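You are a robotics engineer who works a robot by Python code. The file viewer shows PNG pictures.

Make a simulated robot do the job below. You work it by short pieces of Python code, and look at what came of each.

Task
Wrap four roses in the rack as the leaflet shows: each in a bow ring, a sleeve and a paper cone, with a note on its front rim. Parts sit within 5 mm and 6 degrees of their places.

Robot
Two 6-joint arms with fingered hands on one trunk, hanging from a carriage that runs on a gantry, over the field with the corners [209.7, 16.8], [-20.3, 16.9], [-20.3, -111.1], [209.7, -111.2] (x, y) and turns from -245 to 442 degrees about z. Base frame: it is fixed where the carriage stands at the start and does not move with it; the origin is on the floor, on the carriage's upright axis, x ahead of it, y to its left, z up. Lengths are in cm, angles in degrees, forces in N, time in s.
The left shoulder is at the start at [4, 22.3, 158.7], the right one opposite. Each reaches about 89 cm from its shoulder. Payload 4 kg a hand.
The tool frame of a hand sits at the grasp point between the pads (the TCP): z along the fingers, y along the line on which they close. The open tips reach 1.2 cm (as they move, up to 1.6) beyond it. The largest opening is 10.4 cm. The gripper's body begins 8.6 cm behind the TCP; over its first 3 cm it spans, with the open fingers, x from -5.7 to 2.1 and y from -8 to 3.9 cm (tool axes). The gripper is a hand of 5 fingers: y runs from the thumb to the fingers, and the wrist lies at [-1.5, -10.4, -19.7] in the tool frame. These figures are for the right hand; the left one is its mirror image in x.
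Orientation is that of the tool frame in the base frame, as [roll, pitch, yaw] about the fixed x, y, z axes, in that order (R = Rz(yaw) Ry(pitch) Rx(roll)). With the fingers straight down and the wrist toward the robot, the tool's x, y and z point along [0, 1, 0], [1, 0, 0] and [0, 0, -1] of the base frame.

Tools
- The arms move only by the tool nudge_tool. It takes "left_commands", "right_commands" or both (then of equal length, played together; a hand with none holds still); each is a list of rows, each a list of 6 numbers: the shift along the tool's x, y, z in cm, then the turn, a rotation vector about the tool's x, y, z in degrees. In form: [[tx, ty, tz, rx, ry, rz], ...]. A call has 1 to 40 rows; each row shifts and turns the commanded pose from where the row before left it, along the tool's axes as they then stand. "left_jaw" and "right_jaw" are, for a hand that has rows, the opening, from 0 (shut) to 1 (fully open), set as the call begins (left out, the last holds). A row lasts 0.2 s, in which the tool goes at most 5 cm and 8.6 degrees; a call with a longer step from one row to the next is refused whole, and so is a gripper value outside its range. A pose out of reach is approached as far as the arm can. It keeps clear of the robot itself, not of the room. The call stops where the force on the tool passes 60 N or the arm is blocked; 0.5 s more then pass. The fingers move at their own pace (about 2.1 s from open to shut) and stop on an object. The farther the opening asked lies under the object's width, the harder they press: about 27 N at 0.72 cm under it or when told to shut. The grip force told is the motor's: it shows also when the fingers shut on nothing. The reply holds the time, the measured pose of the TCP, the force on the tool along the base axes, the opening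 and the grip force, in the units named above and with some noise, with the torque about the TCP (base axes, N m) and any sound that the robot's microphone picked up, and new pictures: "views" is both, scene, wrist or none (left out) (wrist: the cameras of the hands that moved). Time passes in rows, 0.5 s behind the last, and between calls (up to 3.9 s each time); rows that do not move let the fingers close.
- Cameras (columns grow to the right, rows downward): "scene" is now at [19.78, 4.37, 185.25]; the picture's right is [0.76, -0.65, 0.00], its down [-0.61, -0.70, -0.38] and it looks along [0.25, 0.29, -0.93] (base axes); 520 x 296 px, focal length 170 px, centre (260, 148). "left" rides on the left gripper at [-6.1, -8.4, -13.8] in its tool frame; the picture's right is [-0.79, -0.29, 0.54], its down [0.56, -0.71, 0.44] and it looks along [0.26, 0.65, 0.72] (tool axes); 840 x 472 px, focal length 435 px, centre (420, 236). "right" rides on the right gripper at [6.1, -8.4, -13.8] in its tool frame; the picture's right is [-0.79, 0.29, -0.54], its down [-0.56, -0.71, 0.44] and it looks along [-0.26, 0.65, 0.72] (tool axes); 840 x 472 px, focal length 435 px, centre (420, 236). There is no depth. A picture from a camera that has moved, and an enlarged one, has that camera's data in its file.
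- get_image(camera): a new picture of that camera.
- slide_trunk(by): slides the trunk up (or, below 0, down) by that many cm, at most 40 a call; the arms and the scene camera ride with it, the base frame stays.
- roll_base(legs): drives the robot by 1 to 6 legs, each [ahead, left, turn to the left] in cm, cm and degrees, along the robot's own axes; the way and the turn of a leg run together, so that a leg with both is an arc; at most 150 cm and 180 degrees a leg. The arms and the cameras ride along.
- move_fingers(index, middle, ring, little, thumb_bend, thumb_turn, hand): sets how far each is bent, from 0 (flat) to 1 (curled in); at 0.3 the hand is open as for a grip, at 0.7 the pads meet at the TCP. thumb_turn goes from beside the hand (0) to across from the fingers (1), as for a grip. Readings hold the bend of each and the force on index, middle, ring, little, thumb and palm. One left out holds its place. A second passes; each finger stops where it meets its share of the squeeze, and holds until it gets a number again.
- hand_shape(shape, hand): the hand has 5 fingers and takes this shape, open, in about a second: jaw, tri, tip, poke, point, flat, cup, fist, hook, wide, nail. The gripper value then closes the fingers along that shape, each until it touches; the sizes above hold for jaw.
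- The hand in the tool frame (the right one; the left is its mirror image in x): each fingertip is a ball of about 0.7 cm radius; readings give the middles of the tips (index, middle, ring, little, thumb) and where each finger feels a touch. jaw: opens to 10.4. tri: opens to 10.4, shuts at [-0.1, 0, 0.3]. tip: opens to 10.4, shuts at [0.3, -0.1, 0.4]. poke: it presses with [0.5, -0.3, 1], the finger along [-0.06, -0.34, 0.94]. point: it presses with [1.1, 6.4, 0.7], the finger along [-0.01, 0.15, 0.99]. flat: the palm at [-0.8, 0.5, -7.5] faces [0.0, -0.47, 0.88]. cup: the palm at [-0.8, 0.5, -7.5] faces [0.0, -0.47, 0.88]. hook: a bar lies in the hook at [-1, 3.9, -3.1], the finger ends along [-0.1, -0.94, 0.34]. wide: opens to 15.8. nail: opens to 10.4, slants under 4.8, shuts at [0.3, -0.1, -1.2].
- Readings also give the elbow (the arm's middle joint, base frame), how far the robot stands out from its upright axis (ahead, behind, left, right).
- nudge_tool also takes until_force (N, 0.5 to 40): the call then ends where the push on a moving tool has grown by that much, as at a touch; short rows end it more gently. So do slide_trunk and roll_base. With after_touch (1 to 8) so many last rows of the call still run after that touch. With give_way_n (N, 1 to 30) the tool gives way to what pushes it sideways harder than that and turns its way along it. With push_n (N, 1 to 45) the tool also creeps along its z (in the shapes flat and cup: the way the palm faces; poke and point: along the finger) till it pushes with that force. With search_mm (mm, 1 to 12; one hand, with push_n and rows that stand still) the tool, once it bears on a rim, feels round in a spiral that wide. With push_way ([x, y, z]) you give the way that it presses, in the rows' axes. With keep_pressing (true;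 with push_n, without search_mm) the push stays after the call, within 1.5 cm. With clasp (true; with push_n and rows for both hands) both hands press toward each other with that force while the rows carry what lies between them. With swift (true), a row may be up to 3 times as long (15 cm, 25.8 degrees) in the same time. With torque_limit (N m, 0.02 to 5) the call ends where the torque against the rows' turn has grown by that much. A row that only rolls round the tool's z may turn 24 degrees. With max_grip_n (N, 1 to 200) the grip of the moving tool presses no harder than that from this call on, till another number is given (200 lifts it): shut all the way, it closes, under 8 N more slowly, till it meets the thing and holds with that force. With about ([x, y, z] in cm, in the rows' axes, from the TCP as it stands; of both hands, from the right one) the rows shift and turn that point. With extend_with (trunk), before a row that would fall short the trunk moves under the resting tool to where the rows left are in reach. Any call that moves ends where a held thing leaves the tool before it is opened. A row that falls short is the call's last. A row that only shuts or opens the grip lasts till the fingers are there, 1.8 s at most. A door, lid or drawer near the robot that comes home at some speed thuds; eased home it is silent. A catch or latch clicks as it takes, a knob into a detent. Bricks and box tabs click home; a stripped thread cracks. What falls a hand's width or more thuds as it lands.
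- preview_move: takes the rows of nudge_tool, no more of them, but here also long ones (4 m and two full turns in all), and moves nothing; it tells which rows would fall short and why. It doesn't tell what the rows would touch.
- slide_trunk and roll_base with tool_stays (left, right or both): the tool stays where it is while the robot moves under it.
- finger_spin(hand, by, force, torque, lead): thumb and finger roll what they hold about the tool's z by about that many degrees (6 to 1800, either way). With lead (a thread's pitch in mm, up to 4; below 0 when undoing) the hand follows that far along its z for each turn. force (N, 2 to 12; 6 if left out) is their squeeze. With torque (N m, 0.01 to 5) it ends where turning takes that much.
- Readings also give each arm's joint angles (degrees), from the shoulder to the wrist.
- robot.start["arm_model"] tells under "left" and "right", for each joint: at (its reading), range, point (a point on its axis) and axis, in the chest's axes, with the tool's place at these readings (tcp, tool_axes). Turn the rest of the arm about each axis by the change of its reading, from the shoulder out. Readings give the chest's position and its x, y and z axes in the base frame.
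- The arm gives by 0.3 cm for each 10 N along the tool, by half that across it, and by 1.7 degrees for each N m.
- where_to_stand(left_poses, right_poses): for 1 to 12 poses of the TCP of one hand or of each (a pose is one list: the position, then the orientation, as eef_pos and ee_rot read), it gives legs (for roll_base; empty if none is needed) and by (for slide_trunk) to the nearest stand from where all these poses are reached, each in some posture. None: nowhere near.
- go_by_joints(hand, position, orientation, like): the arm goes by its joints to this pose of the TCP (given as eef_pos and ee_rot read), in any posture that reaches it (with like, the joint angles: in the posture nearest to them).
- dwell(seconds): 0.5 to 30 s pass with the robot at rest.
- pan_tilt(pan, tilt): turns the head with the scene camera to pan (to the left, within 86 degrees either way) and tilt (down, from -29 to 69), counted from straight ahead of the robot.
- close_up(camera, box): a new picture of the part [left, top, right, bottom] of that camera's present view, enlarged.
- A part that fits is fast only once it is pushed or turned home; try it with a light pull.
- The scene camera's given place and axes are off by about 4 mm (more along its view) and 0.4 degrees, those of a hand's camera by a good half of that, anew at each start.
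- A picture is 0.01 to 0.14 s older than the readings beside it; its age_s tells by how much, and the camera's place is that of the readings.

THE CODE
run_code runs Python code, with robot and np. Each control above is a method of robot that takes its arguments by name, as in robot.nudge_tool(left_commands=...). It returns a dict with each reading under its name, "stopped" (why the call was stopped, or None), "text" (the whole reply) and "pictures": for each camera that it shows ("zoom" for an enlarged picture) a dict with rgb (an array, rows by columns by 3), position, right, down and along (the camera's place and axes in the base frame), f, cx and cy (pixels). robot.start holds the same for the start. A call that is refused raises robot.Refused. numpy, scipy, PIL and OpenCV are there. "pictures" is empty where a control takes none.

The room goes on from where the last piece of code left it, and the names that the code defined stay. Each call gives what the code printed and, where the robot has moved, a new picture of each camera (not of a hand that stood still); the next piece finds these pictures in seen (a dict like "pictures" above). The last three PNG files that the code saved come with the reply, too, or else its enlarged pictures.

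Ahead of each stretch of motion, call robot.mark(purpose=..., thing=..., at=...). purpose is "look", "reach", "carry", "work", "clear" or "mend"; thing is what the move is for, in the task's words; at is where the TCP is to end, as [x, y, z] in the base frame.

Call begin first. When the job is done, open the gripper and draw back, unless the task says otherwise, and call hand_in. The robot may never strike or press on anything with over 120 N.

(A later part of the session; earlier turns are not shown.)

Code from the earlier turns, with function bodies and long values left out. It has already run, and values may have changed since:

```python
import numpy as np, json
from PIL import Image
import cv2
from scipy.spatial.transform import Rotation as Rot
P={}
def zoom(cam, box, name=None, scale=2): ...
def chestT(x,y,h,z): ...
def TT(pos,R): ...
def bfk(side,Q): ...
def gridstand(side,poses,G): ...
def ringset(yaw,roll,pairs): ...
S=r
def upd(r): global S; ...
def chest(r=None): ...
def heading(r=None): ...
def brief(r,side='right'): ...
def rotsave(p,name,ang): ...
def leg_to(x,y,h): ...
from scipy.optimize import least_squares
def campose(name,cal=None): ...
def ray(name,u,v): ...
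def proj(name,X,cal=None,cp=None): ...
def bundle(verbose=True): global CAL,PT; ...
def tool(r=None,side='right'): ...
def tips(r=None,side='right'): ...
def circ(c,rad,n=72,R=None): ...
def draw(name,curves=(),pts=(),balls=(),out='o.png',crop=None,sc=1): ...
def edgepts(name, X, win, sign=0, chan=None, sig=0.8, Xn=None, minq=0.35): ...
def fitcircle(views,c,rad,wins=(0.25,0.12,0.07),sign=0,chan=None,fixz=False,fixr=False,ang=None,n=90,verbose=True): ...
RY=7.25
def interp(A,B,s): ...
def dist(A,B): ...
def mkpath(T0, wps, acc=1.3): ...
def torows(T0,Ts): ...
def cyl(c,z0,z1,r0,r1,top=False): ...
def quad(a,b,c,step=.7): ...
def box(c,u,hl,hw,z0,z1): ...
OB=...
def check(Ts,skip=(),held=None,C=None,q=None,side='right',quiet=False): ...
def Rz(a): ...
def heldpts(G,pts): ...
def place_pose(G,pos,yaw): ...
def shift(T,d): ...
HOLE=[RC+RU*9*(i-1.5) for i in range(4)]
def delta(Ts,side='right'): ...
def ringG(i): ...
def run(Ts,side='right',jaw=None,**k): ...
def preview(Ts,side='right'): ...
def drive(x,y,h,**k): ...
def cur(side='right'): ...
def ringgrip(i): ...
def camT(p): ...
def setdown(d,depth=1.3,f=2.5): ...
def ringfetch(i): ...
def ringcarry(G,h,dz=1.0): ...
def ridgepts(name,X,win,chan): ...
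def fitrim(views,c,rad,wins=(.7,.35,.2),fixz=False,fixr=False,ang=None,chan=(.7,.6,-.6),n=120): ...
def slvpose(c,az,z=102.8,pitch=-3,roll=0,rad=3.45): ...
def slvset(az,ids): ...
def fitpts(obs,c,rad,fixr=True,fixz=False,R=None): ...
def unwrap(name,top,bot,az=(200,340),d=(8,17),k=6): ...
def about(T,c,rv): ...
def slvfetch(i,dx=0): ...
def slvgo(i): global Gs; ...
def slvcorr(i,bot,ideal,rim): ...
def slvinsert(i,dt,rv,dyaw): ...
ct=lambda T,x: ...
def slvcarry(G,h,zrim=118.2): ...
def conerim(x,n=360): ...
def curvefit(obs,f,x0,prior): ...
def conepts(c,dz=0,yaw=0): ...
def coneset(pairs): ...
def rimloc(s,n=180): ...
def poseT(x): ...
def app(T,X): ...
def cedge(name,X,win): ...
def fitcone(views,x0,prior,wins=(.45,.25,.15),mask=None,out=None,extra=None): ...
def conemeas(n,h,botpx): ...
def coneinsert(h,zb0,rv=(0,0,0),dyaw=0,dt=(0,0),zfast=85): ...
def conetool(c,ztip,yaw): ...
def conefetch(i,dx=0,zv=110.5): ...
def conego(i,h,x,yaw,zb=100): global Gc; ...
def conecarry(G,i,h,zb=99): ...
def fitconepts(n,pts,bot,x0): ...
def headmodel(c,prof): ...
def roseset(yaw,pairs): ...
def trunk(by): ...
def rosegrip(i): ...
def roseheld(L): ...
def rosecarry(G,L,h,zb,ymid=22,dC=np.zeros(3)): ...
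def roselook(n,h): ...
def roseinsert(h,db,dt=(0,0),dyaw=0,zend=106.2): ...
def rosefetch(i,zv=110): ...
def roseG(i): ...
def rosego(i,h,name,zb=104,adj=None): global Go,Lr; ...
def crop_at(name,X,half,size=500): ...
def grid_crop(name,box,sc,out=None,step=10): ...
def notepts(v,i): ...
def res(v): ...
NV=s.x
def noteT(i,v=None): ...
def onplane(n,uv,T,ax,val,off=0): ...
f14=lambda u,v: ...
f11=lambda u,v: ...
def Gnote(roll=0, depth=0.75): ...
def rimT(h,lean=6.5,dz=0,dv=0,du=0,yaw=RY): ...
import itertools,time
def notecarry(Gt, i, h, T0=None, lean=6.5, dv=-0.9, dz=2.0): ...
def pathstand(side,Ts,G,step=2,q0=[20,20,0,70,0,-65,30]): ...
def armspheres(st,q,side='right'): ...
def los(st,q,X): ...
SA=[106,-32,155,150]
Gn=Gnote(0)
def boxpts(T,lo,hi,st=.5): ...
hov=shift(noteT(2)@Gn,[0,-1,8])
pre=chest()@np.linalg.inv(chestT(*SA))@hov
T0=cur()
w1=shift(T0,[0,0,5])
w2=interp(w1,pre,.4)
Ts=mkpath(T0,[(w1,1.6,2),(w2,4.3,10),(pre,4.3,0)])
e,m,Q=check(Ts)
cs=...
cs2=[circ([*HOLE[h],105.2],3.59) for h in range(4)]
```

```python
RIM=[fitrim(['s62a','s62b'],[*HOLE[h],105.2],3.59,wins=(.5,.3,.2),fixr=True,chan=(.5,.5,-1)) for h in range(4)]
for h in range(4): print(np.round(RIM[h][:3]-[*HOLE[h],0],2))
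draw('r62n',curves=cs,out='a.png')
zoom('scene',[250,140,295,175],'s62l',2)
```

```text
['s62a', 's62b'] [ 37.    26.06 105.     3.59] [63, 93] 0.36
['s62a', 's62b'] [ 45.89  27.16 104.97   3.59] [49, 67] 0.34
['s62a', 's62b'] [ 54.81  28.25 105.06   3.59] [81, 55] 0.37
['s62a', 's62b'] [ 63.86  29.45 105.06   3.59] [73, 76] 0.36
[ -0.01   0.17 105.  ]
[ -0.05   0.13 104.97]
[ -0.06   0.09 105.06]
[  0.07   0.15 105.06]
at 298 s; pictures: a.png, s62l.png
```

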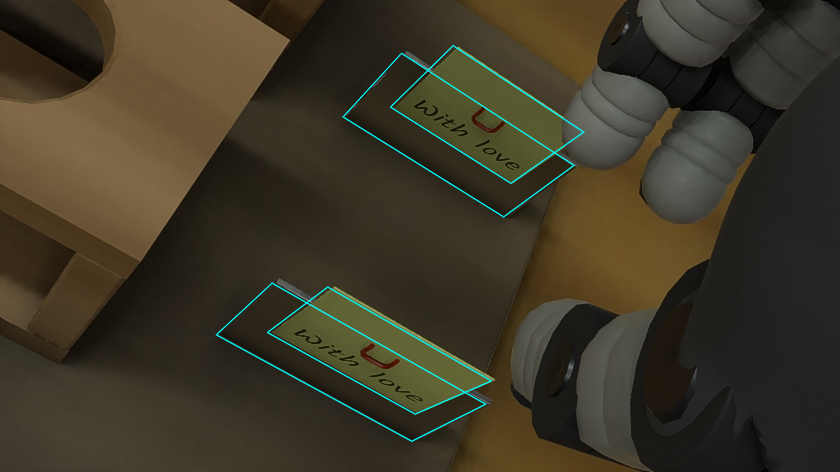

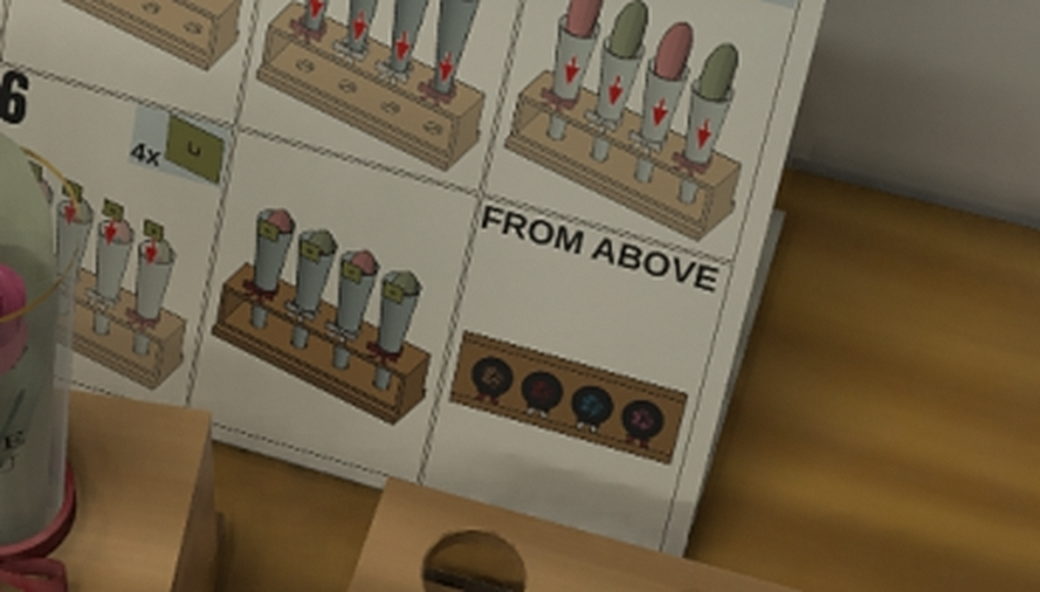

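```python
Gn=Gnote(0,.68);Tg=shift(noteT(2)@Gn,[0.03,0.03,0])
Ts=mkpath(cur(),[(shift(Tg,[0,0,2.5]),2.5,1.5),(Tg,1,0)],acc=.9);e,m,Q=check(Ts,skip=['note2','plate2'])
r=run(Ts);print(r['right_fingertips'])
def tipsin(T): return np.round(app(np.linalg.inv(T)@tool(),np.array(S['right_fingertips'])[[0,1,4]]),2).tolist()
print(tipsin(noteT(2)))
zoom('right',[290,250,490,440],'r63n',1);draw('r63n',curves=cs,out='a.png')
```

```text
rows 6 ikerr 0.0 margin 18 maxstep 6.0 qend [-37.0, 26.0, 0.0, 75.0, -36.0, -35.0, 112.0] near []
t 300.0 stop None pos [115.23, 24.39, 82.59] rot [176.7, 0.0, 179.9] F [0.0, -0.2, 0.0] w 2.53 g 0.0 ff [0.0, 0.0, 0.1, 0.0, 0.0, 0.0] chest [106.16, -31.99, 149.95] 155.09
   err [ 0.14  0.06 -0.08] [ 0.  -0.   0.4]
[[0.7, 1.88, 0.45], [-0.9, 1.85, 0.32], [-2.6, -0.75, -5.52], [-4.17, -1.04, -6.1], [-0.02, -1.98, 0.36]]
[[-0.65, 2.12, -0.83], [0.95, 2.1, -0.7], [0.1, -1.74, -0.74]]
at 300 s; pictures: scene, right, r63n.png, a.png
```

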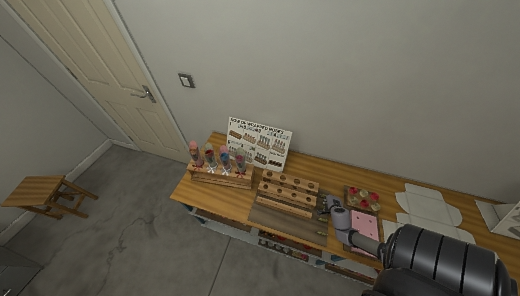

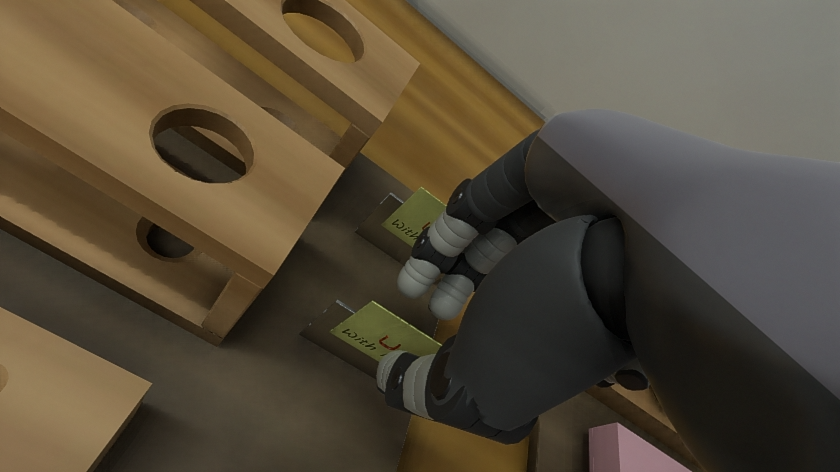

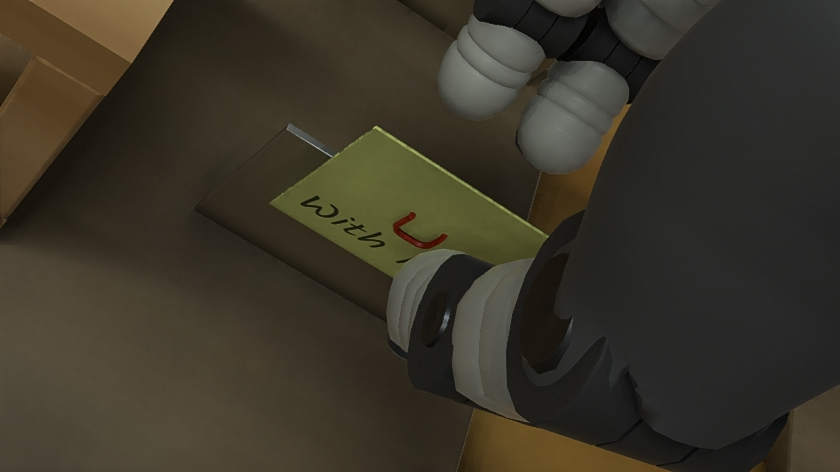

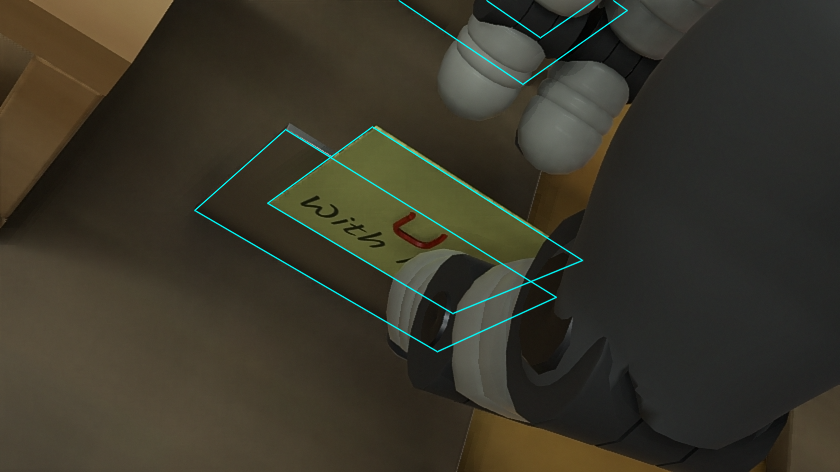

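```python
r=run([cur()]*4,jaw=0,max_grip_n=6);print(r['right_fingertips'],r['right_touch']);print(tipsin(noteT(2)))
zoom('right',[290,250,490,440],'r64n',1);draw('r64n',curves=cs,out='a.png')
```

```text
t 302.3 stop None pos [115.28, 24.41, 82.62] rot [176.6, 0.0, 179.9] F [-0.6, -0.3, -1.1] w 0.0 g 6.0 ff [3.0, 1.9, 0.0, 0.0, 5.0, 0.0] chest [106.17, -31.99, 149.94] 155.09
   err [ 0.19  0.08 -0.05] [ 0.1 -0.   0.4]
[[0.63, 0.35, 0.39], [-0.97, 0.34, 0.23], [-2.62, -0.68, -6.32], [-4.29, -0.94, -6.74], [-0.02, -0.95, 0.34]] [[0.63, -0.17, 0.34], [-0.97, -0.19, 0.36], None, None, [-0.01, -0.35, 0.34]]
[[-0.52, 0.61, -0.74], [1.08, 0.61, -0.58], [0.14, -0.69, -0.7]]
at 302 s; pictures: scene, right, r64n.png, a.png
```

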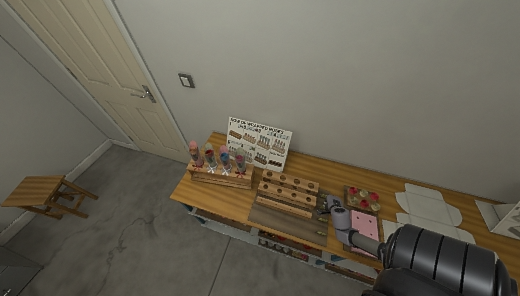

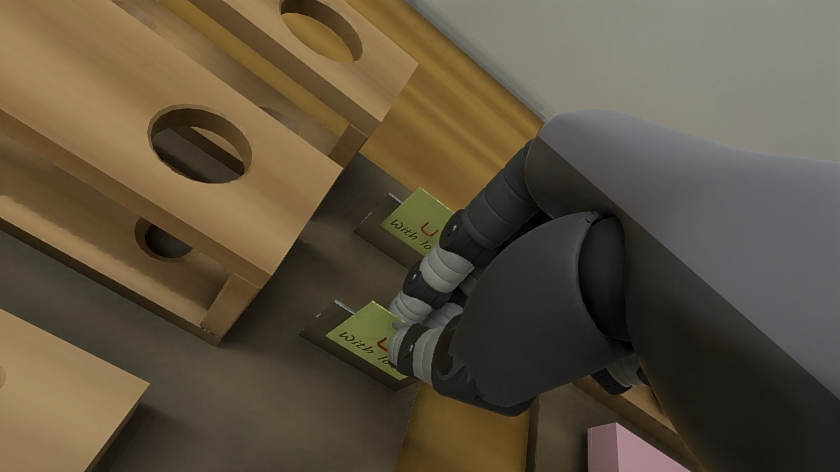

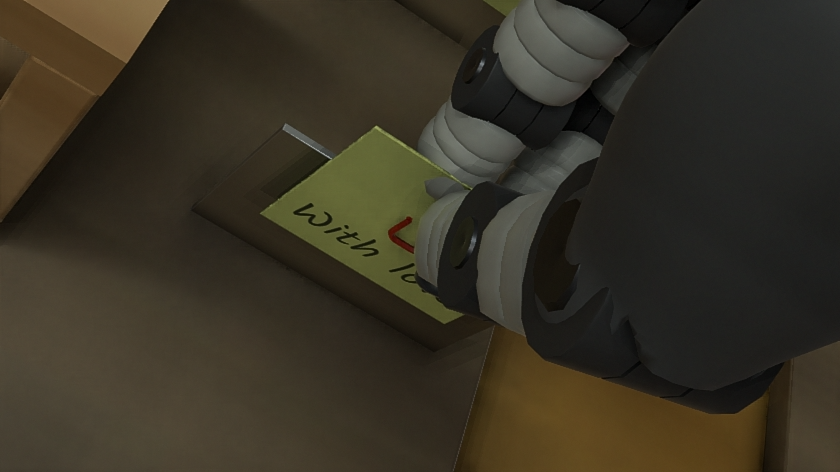

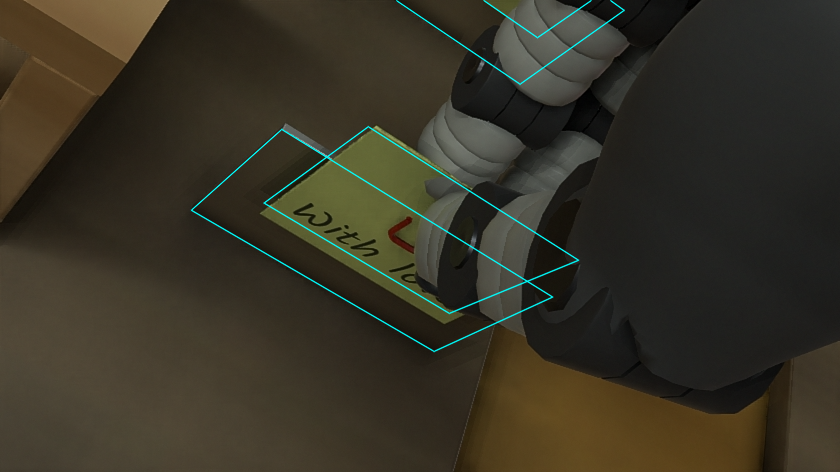

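```python
CW=4.0
def cardfit(n,pts,lines,T0,prior=(.3,.15,.3,15,10,10),show=None):
    # pts: {corner:uv}; lines: [(edge,uv)]
    C=dict(tl=[-2,0,0],tr=[2,0,0],bl=[-2,0,-4],br=[2,0,-4],ul=[-.3,-.06,-1.55],ub=[0,-.06,-2.33]);E=dict(t=('tl','tr'),b=('bl','br'),l=('tl','bl'),r=('tr','br'))
    cp=campose(n);c=np.array([0,0,-.7])
    def pose(x):
        R=Rot.from_rotvec(np.radians(x[3:])).as_matrix();return T0@TT(x[:3]+c-R@c,R)
    def res(x):
        T=pose(x);uv={k:proj(n,app(T,[v])[0],cp=cp) for k,v in C.items()};o=[]
        for k,p in pts.items(): o+=list(uv[k]-p)
        for k,p in lines:
            a,b=uv[E[k][0]],uv[E[k][1]];d=(b-a)/np.linalg.norm(b-a);o.append(d[0]*(p[1]-a[1])-d[1]*(p[0]-a[0]))
        return np.r_[np.array(o)/1.0,x/np.array(prior)]
    s=least_squares(res,np.zeros(6));T=pose(s.x)
    print('fit',np.round(s.x,2),'sd',np.round(np.sqrt(np.diag(np.linalg.inv(s.jac.T@s.jac))),2),'res',np.round(s.fun[:-6],1))
    return T
def cardcurves(T): return [app(T,[[-2,0,0],[2,0,0],[2,0,-4],[-2,0,-4],[-2,0,0]]),app(T,[[-.3,-.06,-1.55],[-.3,-.06,-2.1],[0,-.06,-2.33],[.3,-.06,-2.1],[.3,-.06,-1.55]])]
def cardang(T):
    R=T[:3,:3];return dict(yaw=round(float(np.degrees(np.arctan2(R[1,0],R[0,0]))),1),lean=round(float(np.degrees(np.arcsin(R[2,1]))),1),roll=round(float(np.degrees(np.arcsin(R[2,0]))),1))
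Ta=cardfit('r63n',dict(tl=(375,129),bl=(270.5,203)),[('t',(540,234)),('b',(390,276.5))],noteT(2),prior=(.3,.3,.05,.5,.5,1))
Tb=cardfit('r64n',dict(tl=(375.5,128.5),bl=(260,212),br=(444.5,324)),[('t',(465,186.5)),('r',(462,315))],Ta,prior=(.2,.2,.1,15,10,10))
print(cardang(Ta),cardang(Tb));print(np.round(np.linalg.inv(tool())@Tb,2))
draw('r64n',curves=cardcurves(Tb),out='a.png',crop=[200,90,560,360],sc=3)
```

```text
fit [ 0.04 -0.   -0.    0.28  0.05 -0.29] sd [0.02 0.03 0.05 0.24 0.27 0.36] res [ 0.2 -0.5 -0.3  0.7 -0.3  0.5]
fit [ 0.02 -0.04  0.04 -3.27  1.19  0.32] sd [0.02 0.04 0.07 0.32 0.24 0.34] res [-0.  -0.2  0.4  0.3 -0.5 -0.6 -0.1  0.4]
{'yaw': -0.8, 'lean': 3.6, 'roll': -0.1} {'yaw': -0.4, 'lean': 0.3, 'roll': -1.2}
[[-1.   -0.01 -0.02  0.05]
 [-0.01  1.    0.05 -0.27]
 [ 0.02  0.05 -1.   -0.39]
 [ 0.    0.    0.    1.  ]]
at 302 s; pictures: a.png
```

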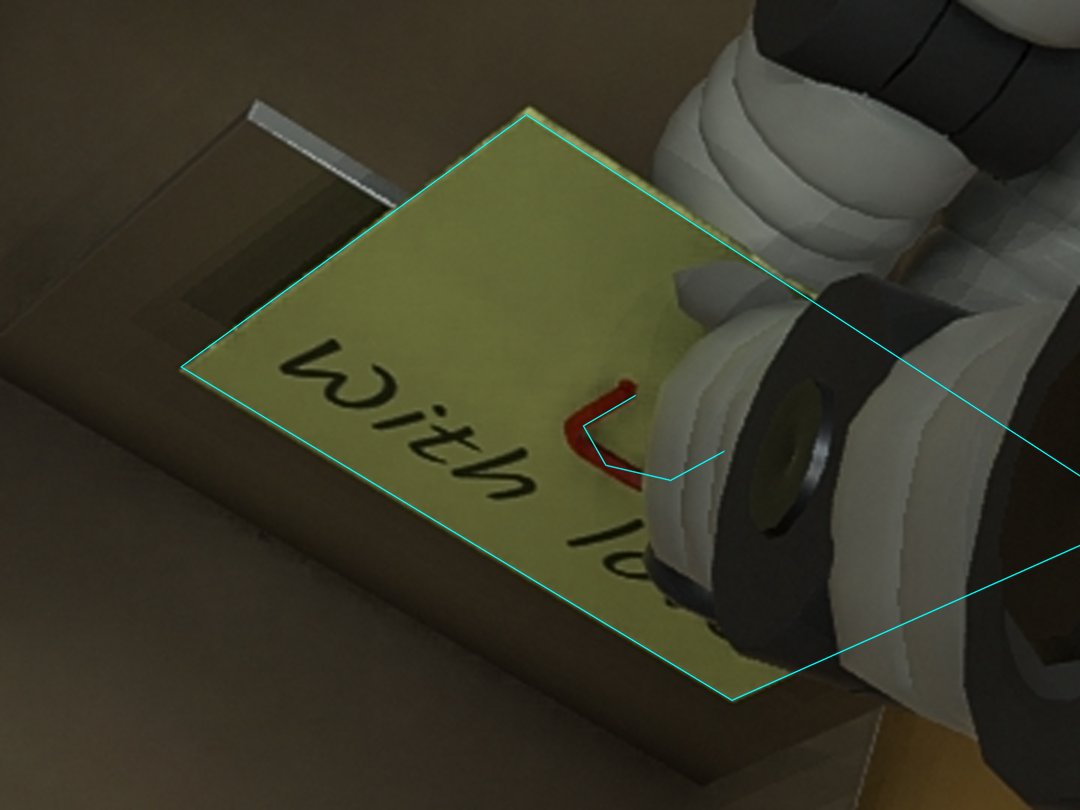

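```python
Gc=np.linalg.inv(tool())@Tb   # card in tool
cardheld=[[x,0,z,.2] for x in (-2,0,2) for z in (0,-2,-4)]+[[0,.55,-3,.1]]
def carrypath(T0,Gc,h,dz=2.8,dv=-.8,lean=6.5):
    up=shift(T0,[0,0,3.4]);B=rimT(h,lean,dz=dz,dv=dv)@np.linalg.inv(Gc)
    w2=interp(up,B,.15);w2[:3,3]=[up[0,3]-4,min(up[1,3],21),96.5]
    w3=interp(up,B,.9);w3[:3,3]=B[:3,3]+[9,-2.5,2.5]
    return mkpath(T0,[(up,.8,1.0),(w2,3.5,7),(w3,4.4,6),(B,2,0)])
Ts=carrypath(cur(),Gc,3);e,m,Q=check(Ts,skip=['note2','plate2'],held=heldpts(Gc,cardheld));preview(Ts);assert e<.05 and m>8
robot.mark(purpose='carry',thing='note',at=list(np.round((rimT(3)@np.linalg.inv(Gc))[:3,3],1)))
r=run(Ts);print(r['right_fingertips'],r['right_touch']);del OB['note2']
zoom('right',[290,250,490,440],'r65n',1);zoom('right',[240,170,640,470],'r65w',1)
draw('r65w',curves=cardcurves(tool()@Gc)+[circ([*HOLE[3],105.2],3.59)],out='a.png')
```

```text
rows 22 ikerr 0.01 margin 17 maxstep 9.0 qend [29.0, -5.0, 0.0, 70.0, -45.0, -76.0, 61.0] near [((0.8, 21, 5), ('held', 'rs3'))]
every row is in reach
right fingertips at the last pose, as now bent (base frame): [[63.9, 25.1, 109.1], [65.5, 25.4, 109.3], [67.2, 23.5, 115.6], [68.8, 23.3, 116.0], [64.6, 24.0, 109.0]]
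t 307.2 stop None pos [64.56, 24.92, 109.4] rot [170.6, 1.1, -172.3] F [1.0, -0.3, 0.3] w 0.0 g 6.1 ff [2.9, 2.2, 0.0, 0.0, 5.1, 0.1] chest [106.17, -31.99, 149.94] 155.09
   err [ 0.16 -0.03 -0.14] [-0.2  0.1  0.3]
[[0.63, 0.35, 0.39], [-1.04, 0.3, 0.3], [-2.67, -0.54, -6.66], [-4.29, -0.65, -7.1], [-0.02, -0.95, 0.34]] [[0.56, -0.31, 0.41], [-0.99, -0.25, 0.26], None, None, [0.02, -0.31, 0.25]]
at 307 s; pictures: scene, right, r65n.png, r65w.png, a.png
```

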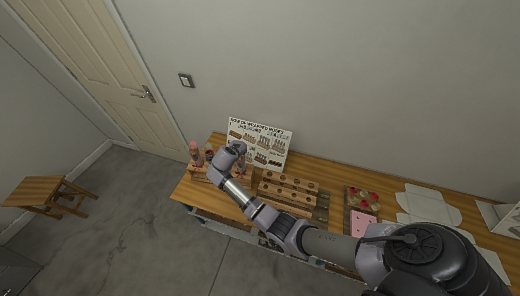

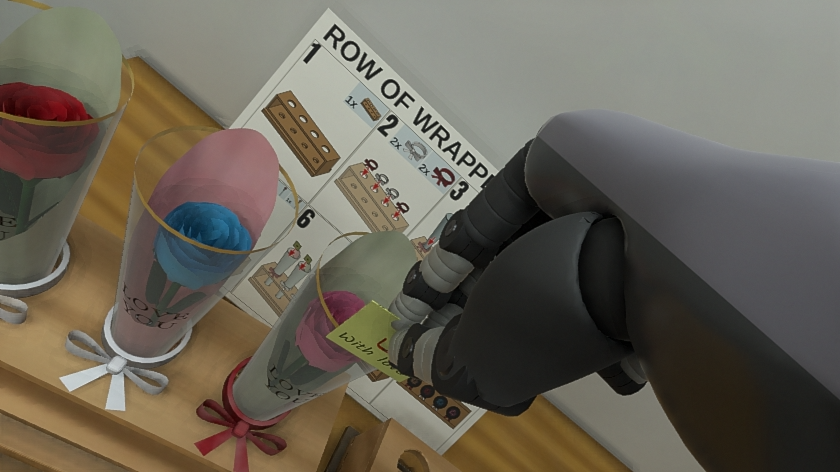

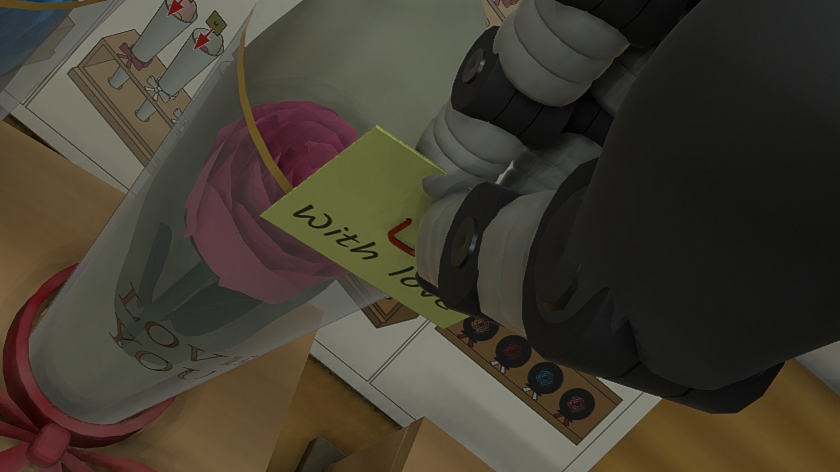

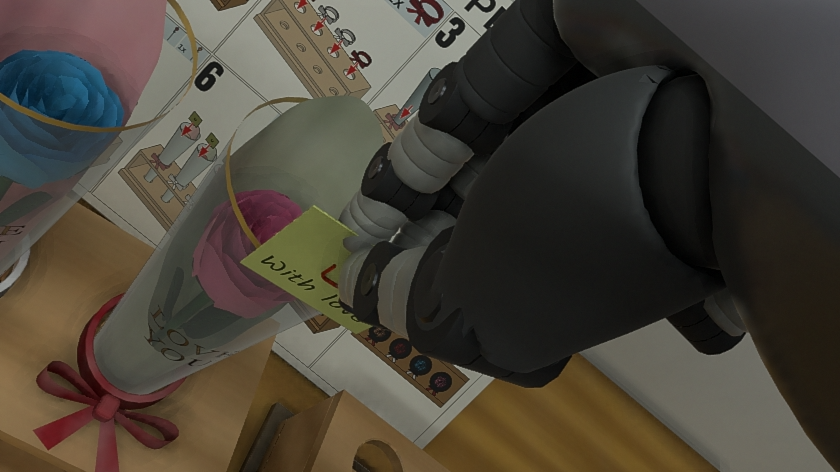

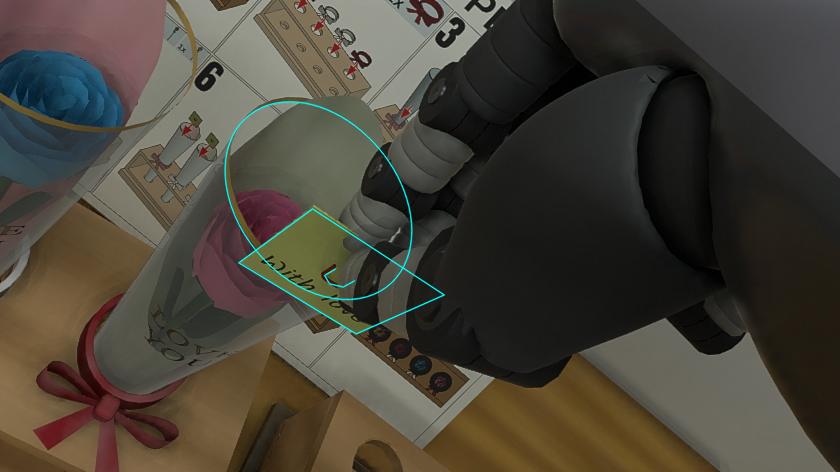

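```python
Tc_=cardfit('r65n',dict(tl=(375.5,127.5),bl=(260.5,214.5),br=(444.5,328)),[('t',(440,168)),('r',(465,318))],tool()@Gc,prior=(.1,.08,.1,10,10,10))
Gc=np.linalg.inv(tool())@Tc_;print(cardang(Tc_))
zoom('right',[100,100,460,330],'r65r',1)
x1=fitrim(['r65w','r65r'],[*HOLE[3],105.2],3.59,wins=(.4,.25,.15),fixr=True,ang=(120,245),chan=(.5,.5,-1))
x2=fitrim(['r65w','r65r'],[*HOLE[3],105.2],3.59,wins=(.4,.25,.15),fixr=True,fixz=True,ang=(120,245),chan=(.5,.5,-1))
x3=fitrim(['r65r'],[*HOLE[2],105.2],3.59,wins=(.4,.25,.15),fixr=True,chan=(.5,.5,-1))
print(x1[:3]-[*HOLE[3],0],x2[:3]-[*HOLE[3],0],x3[:3]-[*HOLE[2],0])
draw('r65r',curves=cardcurves(Tc_)+[circ(x1[:3],3.59),circ(x3[:3],3.59)],out='a.png',sc=1.5)
zoom('scene',[215,135,265,185],'s65a',2)
```

```text
fit [ 0.    0.07 -0.   -0.47 -0.31 -0.41] sd [0.02 0.04 0.06 0.32 0.24 0.35] res [ 0.5 -0.6 -0.6 -0.   0.5 -0.3 -0.9  0.4]
{'yaw': 7.1, 'lean': 5.8, 'roll': 0.1}
['r65w', 'r65r'] [ 63.79  29.47 105.18   3.59] [88, 91] 0.06
['r65w', 'r65r'] [ 63.79  29.45 105.2    3.59] [89, 90] 0.06
['r65r'] [ 54.76  28.26 105.27   3.59] [84] 0.45
[  0.00071863   0.17890281 105.17612429] [  0.00084246   0.15739199 105.19999999] [ -0.10896442   0.10335321 105.27174125]
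at 307 s; pictures: r65r.png, a.png, s65a.png
```

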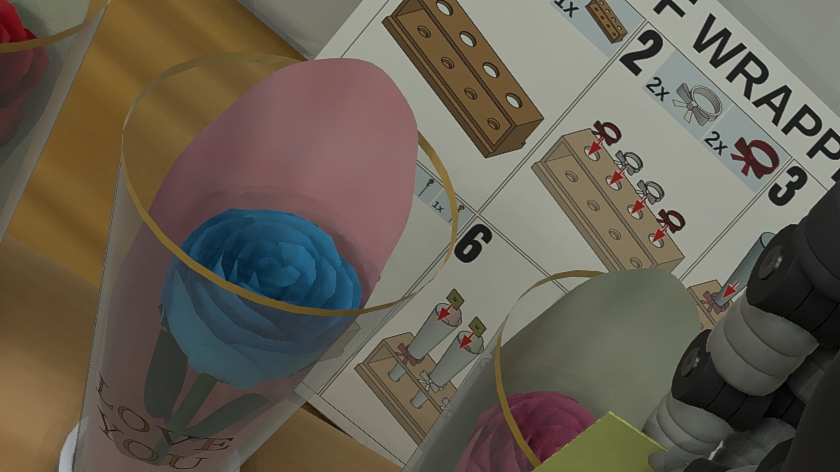

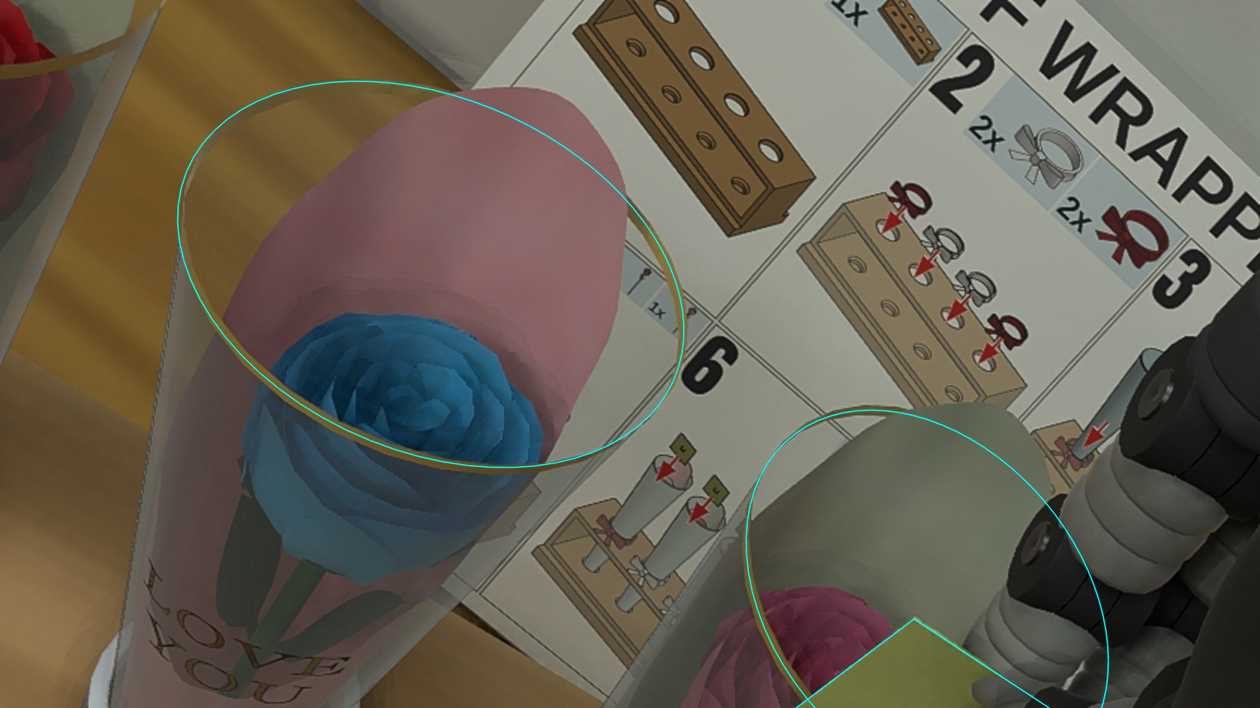

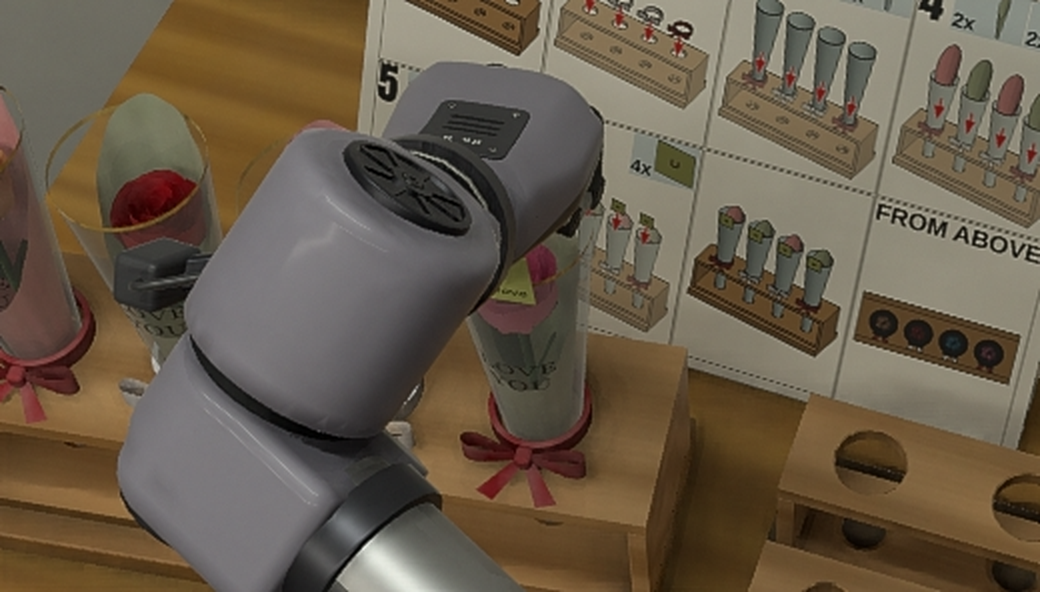

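```python
def cardat(rc,gap,dz,lean=6.3,yaw=RY):
    # card pose with the rim's front top point at card (0,gap,-1.75-dz)
    R=Rz(yaw)@Rot.from_euler('x',lean,degrees=True).as_matrix();rim=np.array([rc[0],rc[1],rc[2]+.15])+Rz(yaw)@[0,-3.6,0]
    return TT(rim-R@[0,gap,-1.75-dz],R)
def rimincard(rc,Tc): return np.round(app(np.linalg.inv(Tc),[np.array([rc[0],rc[1],rc[2]+.15])+Rz(RY)@[0,-3.6,0]])[0],2)
def cmdfor(Tcard):   # command that brings the card there, keeping the present landing error
    M=tool();C=cur();Td=Tcard@np.linalg.inv(Gc)
    return TT(Td[:3,3]+C[:3,3]-M[:3,3],C[:3,:3]@M[:3,:3].T@Td[:3,:3])
rc=(x1[:3]+x2[:3])/2;print(rimincard(rc,Tc_))
Ts=mkpath(cur(),[(cmdfor(cardat(rc,.45,2.3)),.35,.2),(cmdfor(cardat(rc,.2,1.75)),.3,.2),(cmdfor(cardat(rc,.17,.45)),.35,0)],acc=.5);print(len(Ts))
r=run(Ts,until_force=1.5);print(r['right_fingertips'])
zoom('right',[290,250,490,440],'r66n',1);zoom('right',[240,170,640,470],'r66w',1)
draw('r66w',curves=cardcurves(tool()@Gc)+[circ(rc,3.59)],out='a.png',crop=[180,80,560,400],sc=2.5)
print(rimincard(rc,tool()@Gc))
```

```text
[-0.15  0.8  -4.51]
8
t 309.1 stop None pos [64.22, 25.64, 107.18] rot [170.0, 1.1, -172.3] F [-0.4, 0.3, 0.6] w 0.0 g 5.9 ff [3.0, 2.2, 0.1, 0.1, 5.1, 0.0] chest [106.17, -31.99, 149.94] 155.09
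   err [ 0.07 -0.13 -0.12] [-0.1  0.1  0.1]
[[0.63, 0.35, 0.39], [-1.04, 0.3, 0.3], [-2.67, -0.54, -6.66], [-4.29, -0.65, -7.1], [-0.02, -0.95, 0.34]]
[ 0.11  0.26 -2.22]
at 309 s; pictures: scene, right, r66n.png, r66w.png, a.png
```

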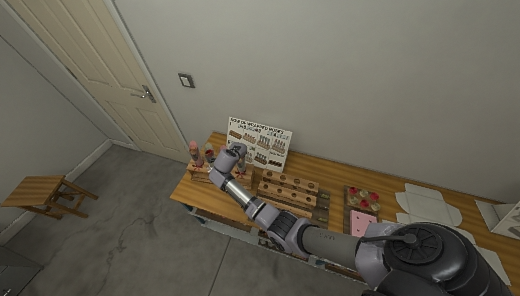

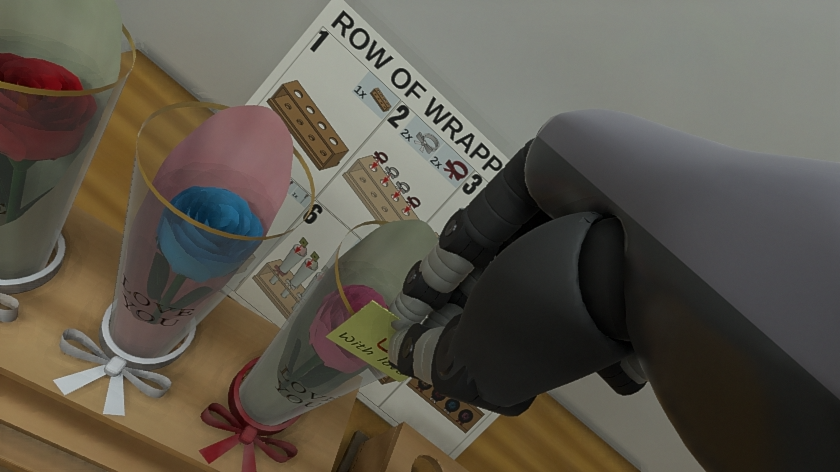

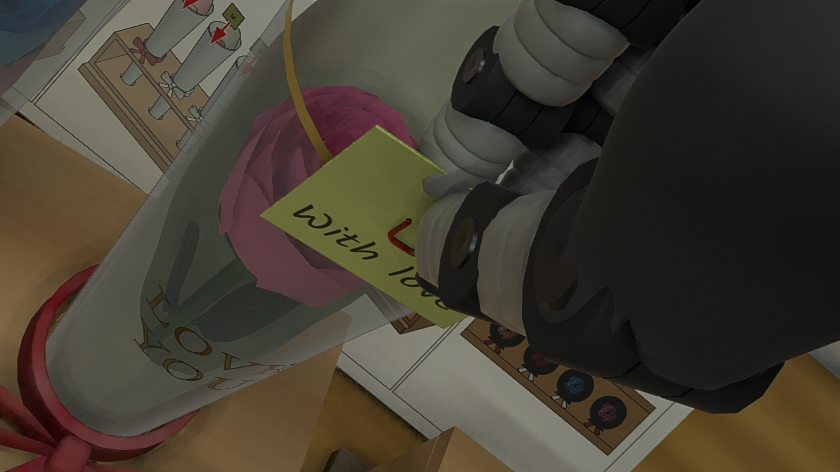

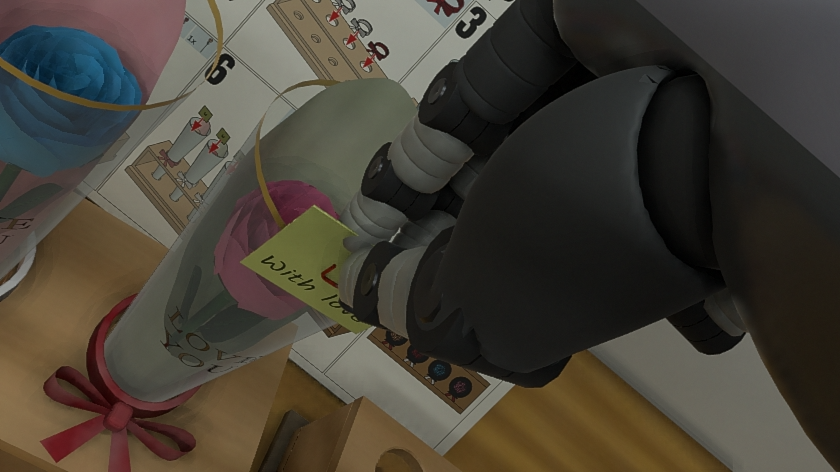

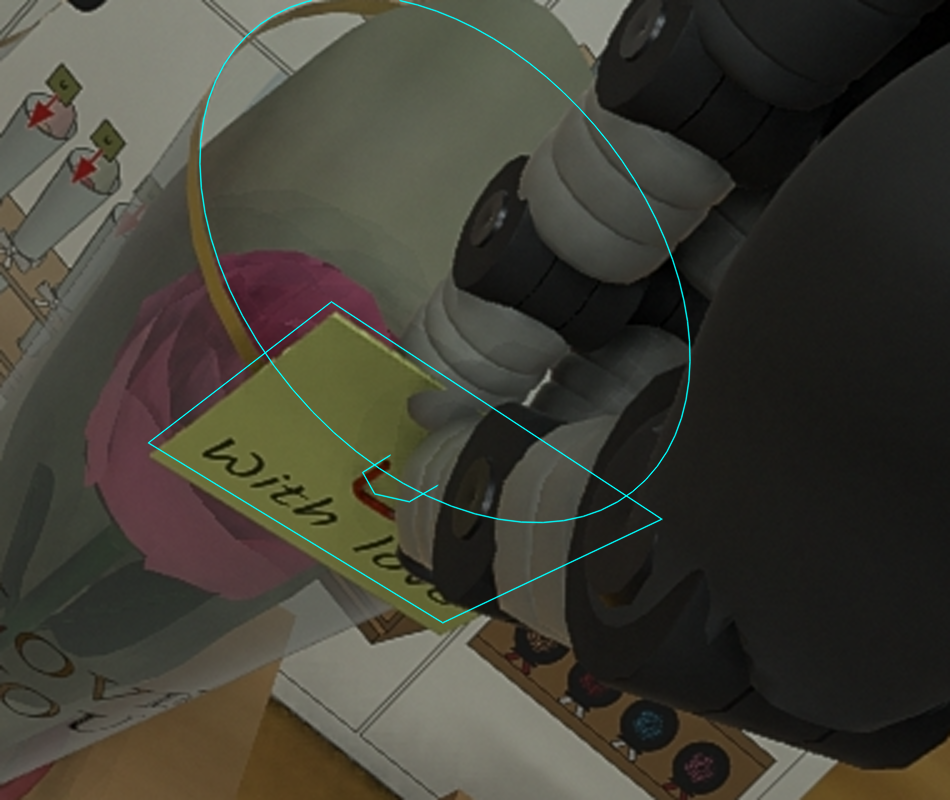

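```python
def camintool(n,T):
    p=P[n];R=np.column_stack([p['right'],p['down'],p['along']]);return np.round(np.r_[app(np.linalg.inv(T),[p['position']])[0],np.degrees(Rot.from_matrix(T[:3,:3].T@R).as_rotvec())],2)
print(camintool('r66n',tool()),camintool('r66w',tool()))
Tc_=cardfit('r66n',dict(tl=(375.5,127.5),bl=(260.5,214.5),br=(444.5,328)),[('t',(440,168)),('r',(465,318))],tool()@Gc,prior=(.1,.1,.1,.3,.3,.3))
x1=fitrim(['r66w'],rc,3.59,wins=(.4,.25,.15),fixr=True,ang=(120,225),chan=(.5,.5,-1))
x2=fitrim(['r66w'],rc,3.59,wins=(.4,.25,.15),fixr=True,fixz=True,ang=(120,225),chan=(.5,.5,-1))
print(rimincard(x1,Tc_),rimincard(x2,Tc_),cardang(Tc_))
```

```text
[  6.07  -8.36 -13.72 -35.08  47.39 140.9 ] [  6.07  -8.36 -13.72 -35.08  47.39 140.9 ]
fit [ 0.09 -0.06 -0.08 -0.05  0.09 -0.01] sd [0.02 0.04 0.06 0.22 0.18 0.22] res [ 0.3 -0.7 -0.7 -0.1  0.7 -0.4 -0.8  0.4]
['r66w'] [ 63.82  29.2  105.22   3.59] [88] 0.03
['r66w'] [ 63.82  29.24 105.19   3.59] [87] 0.07
[ 0.01  0.06 -2.08] [ 0.01  0.09 -2.11] {'yaw': 7.1, 'lean': 6.4, 'roll': 0.0}
at 309 s; pictures: none, as the robot has not moved
```

```python
zoom('right',[100,80,460,330],'r66r',1)
print(camintool('r66r',tool()))
for n in ('r65r','r66r'):
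    a=fitrim([n],[*HOLE[2],105.2],3.59,wins=(.4,.25,.15),fixr=True,fixz=True,ang=(150,330),chan=(.5,.5,-1))
    b=fitrim([n],[*HOLE[3],105.2],3.59,wins=(.4,.25,.15),fixr=True,fixz=True,ang=(120,225),chan=(.5,.5,-1))
    print(n,np.round(a[:2]-HOLE[2],2),np.round(b[:2]-HOLE[3],2),np.round(P[n]['position'],2))
print(np.round(P['r65n']['position'],2),np.round(P['r65w']['position'],2),np.round(P['r66n']['position'],2))
zoom('scene',[215,135,265,185],'s66a',2)
Image.fromarray(np.hstack([grid_crop('s65a',[430,160,660,520],2.4),grid_crop('s66a',[430,160,660,520],2.4)])).save('a.png')
```

```text
[  6.07  -8.36 -13.72 -35.08  47.39 140.9 ]
['r65r'] [ 54.78  28.32 105.2    3.59] [72] 0.21
['r65r'] [ 63.79  29.45 105.2    3.59] [88] 0.07
r65r [-0.09  0.16] [-0.    0.16] [ 59.59  13.69 121.52]
['r66r'] [ 54.81  28.23 105.2    3.59] [79] 0.3
['r66r'] [ 63.82  29.22 105.2    3.59] [96] 0.08
r66r [-0.06  0.07] [ 0.02 -0.07] [ 59.4   14.28 119.12]
[ 59.59  13.69 121.52] [ 59.59  13.69 121.52] [ 59.4   14.28 119.12]
at 309 s; pictures: r66r.png, s66a.png, a.png
```

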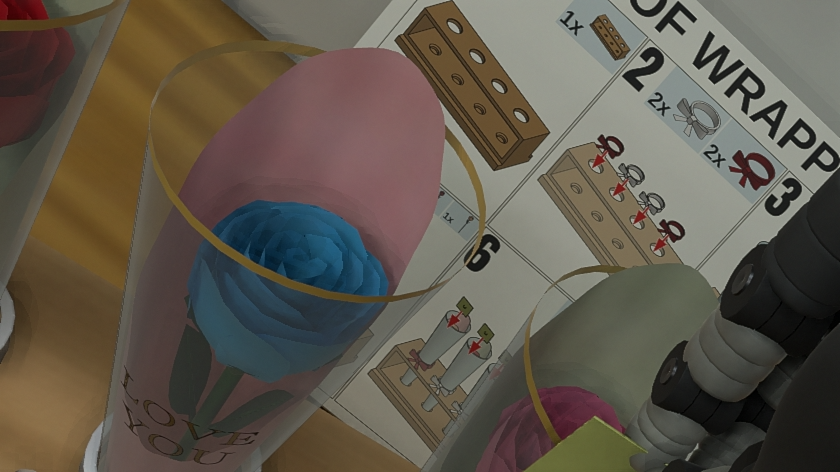

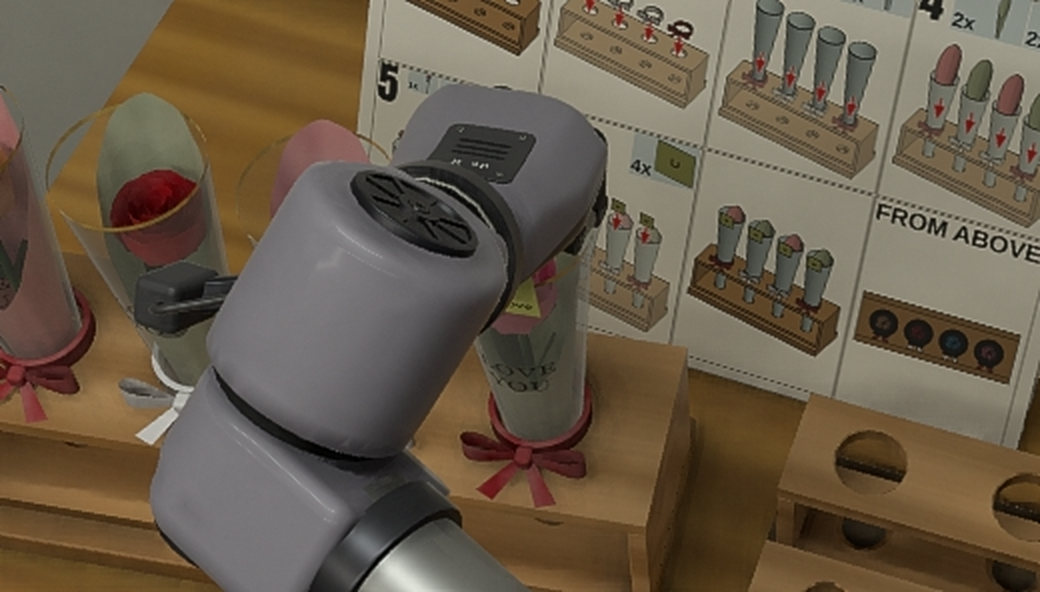

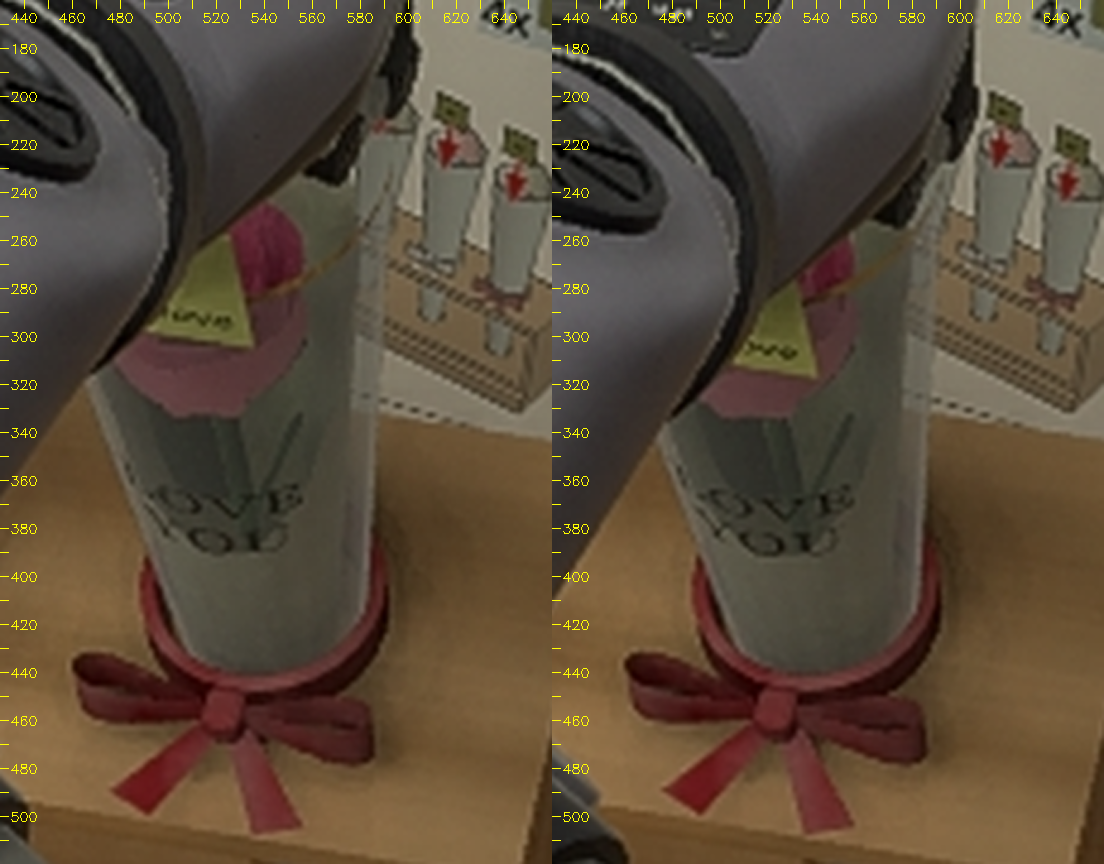

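```python
def pshift(a,b,box):
    x0,y0,x1,y1=box;g=lambda n:cv2.GaussianBlur(P[n]['rgb'].astype(np.float32).mean(2),(0,0),1)[y0:y1,x0:x1].copy()
    W=np.eye(2,3,dtype=np.float32);c,W=cv2.findTransformECC(g(a),g(b),W,cv2.MOTION_TRANSLATION,(3,100,1e-6),None,1);return np.round(W[:,2],2),round(c,3)
for k,b in dict(text=[490,355,565,400],bow=[455,425,595,510],leaf=[690,200,850,350],rose=[490,320,560,345],rim=[556,262,590,290]).items(): print(k,pshift('s65a','s66a',b))
for n in ('s65a','s66a'): print(np.round(fitrim([n],[*HOLE[3],105.2],3.59,wins=(.3,.2),fixr=True,fixz=True,ang=(325,375),chan=(.5,.5,-1))[:2]-HOLE[3],2))
xa=fitrim(['r66r','r66w'],[*HOLE[3],105.2],3.59,wins=(.4,.25,.15),fixr=True,ang=(118,228),chan=(.5,.5,-1))
draw('r66r',curves=[circ(xa[:3],3.59),circ(rc,3.59)],out='a.png',crop=[490,240,760,472],sc=4)
```

```text
text (array([-0.3 ,  0.84], dtype=float32), 0.972)
bow (array([ 0.12, -0.23], dtype=float32), 0.993)
leaf (array([ 0.11, -0.18], dtype=float32), 0.997)
rose (array([1.13, 1.86], dtype=float32), 0.896)
rim (array([-0.2 , -0.33], dtype=float32), 0.928)
['s65a'] [ 63.88  29.34 105.2    3.59] [93] 0.08
[0.09 0.05]
['s66a'] [ 63.86  29.2  105.2    3.59] [89] 0.18
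[ 0.07 -0.09]
['r66r', 'r66w'] [ 63.82  29.25 105.18   3.59] [95, 87] 0.04
at 309 s; pictures: a.png
```

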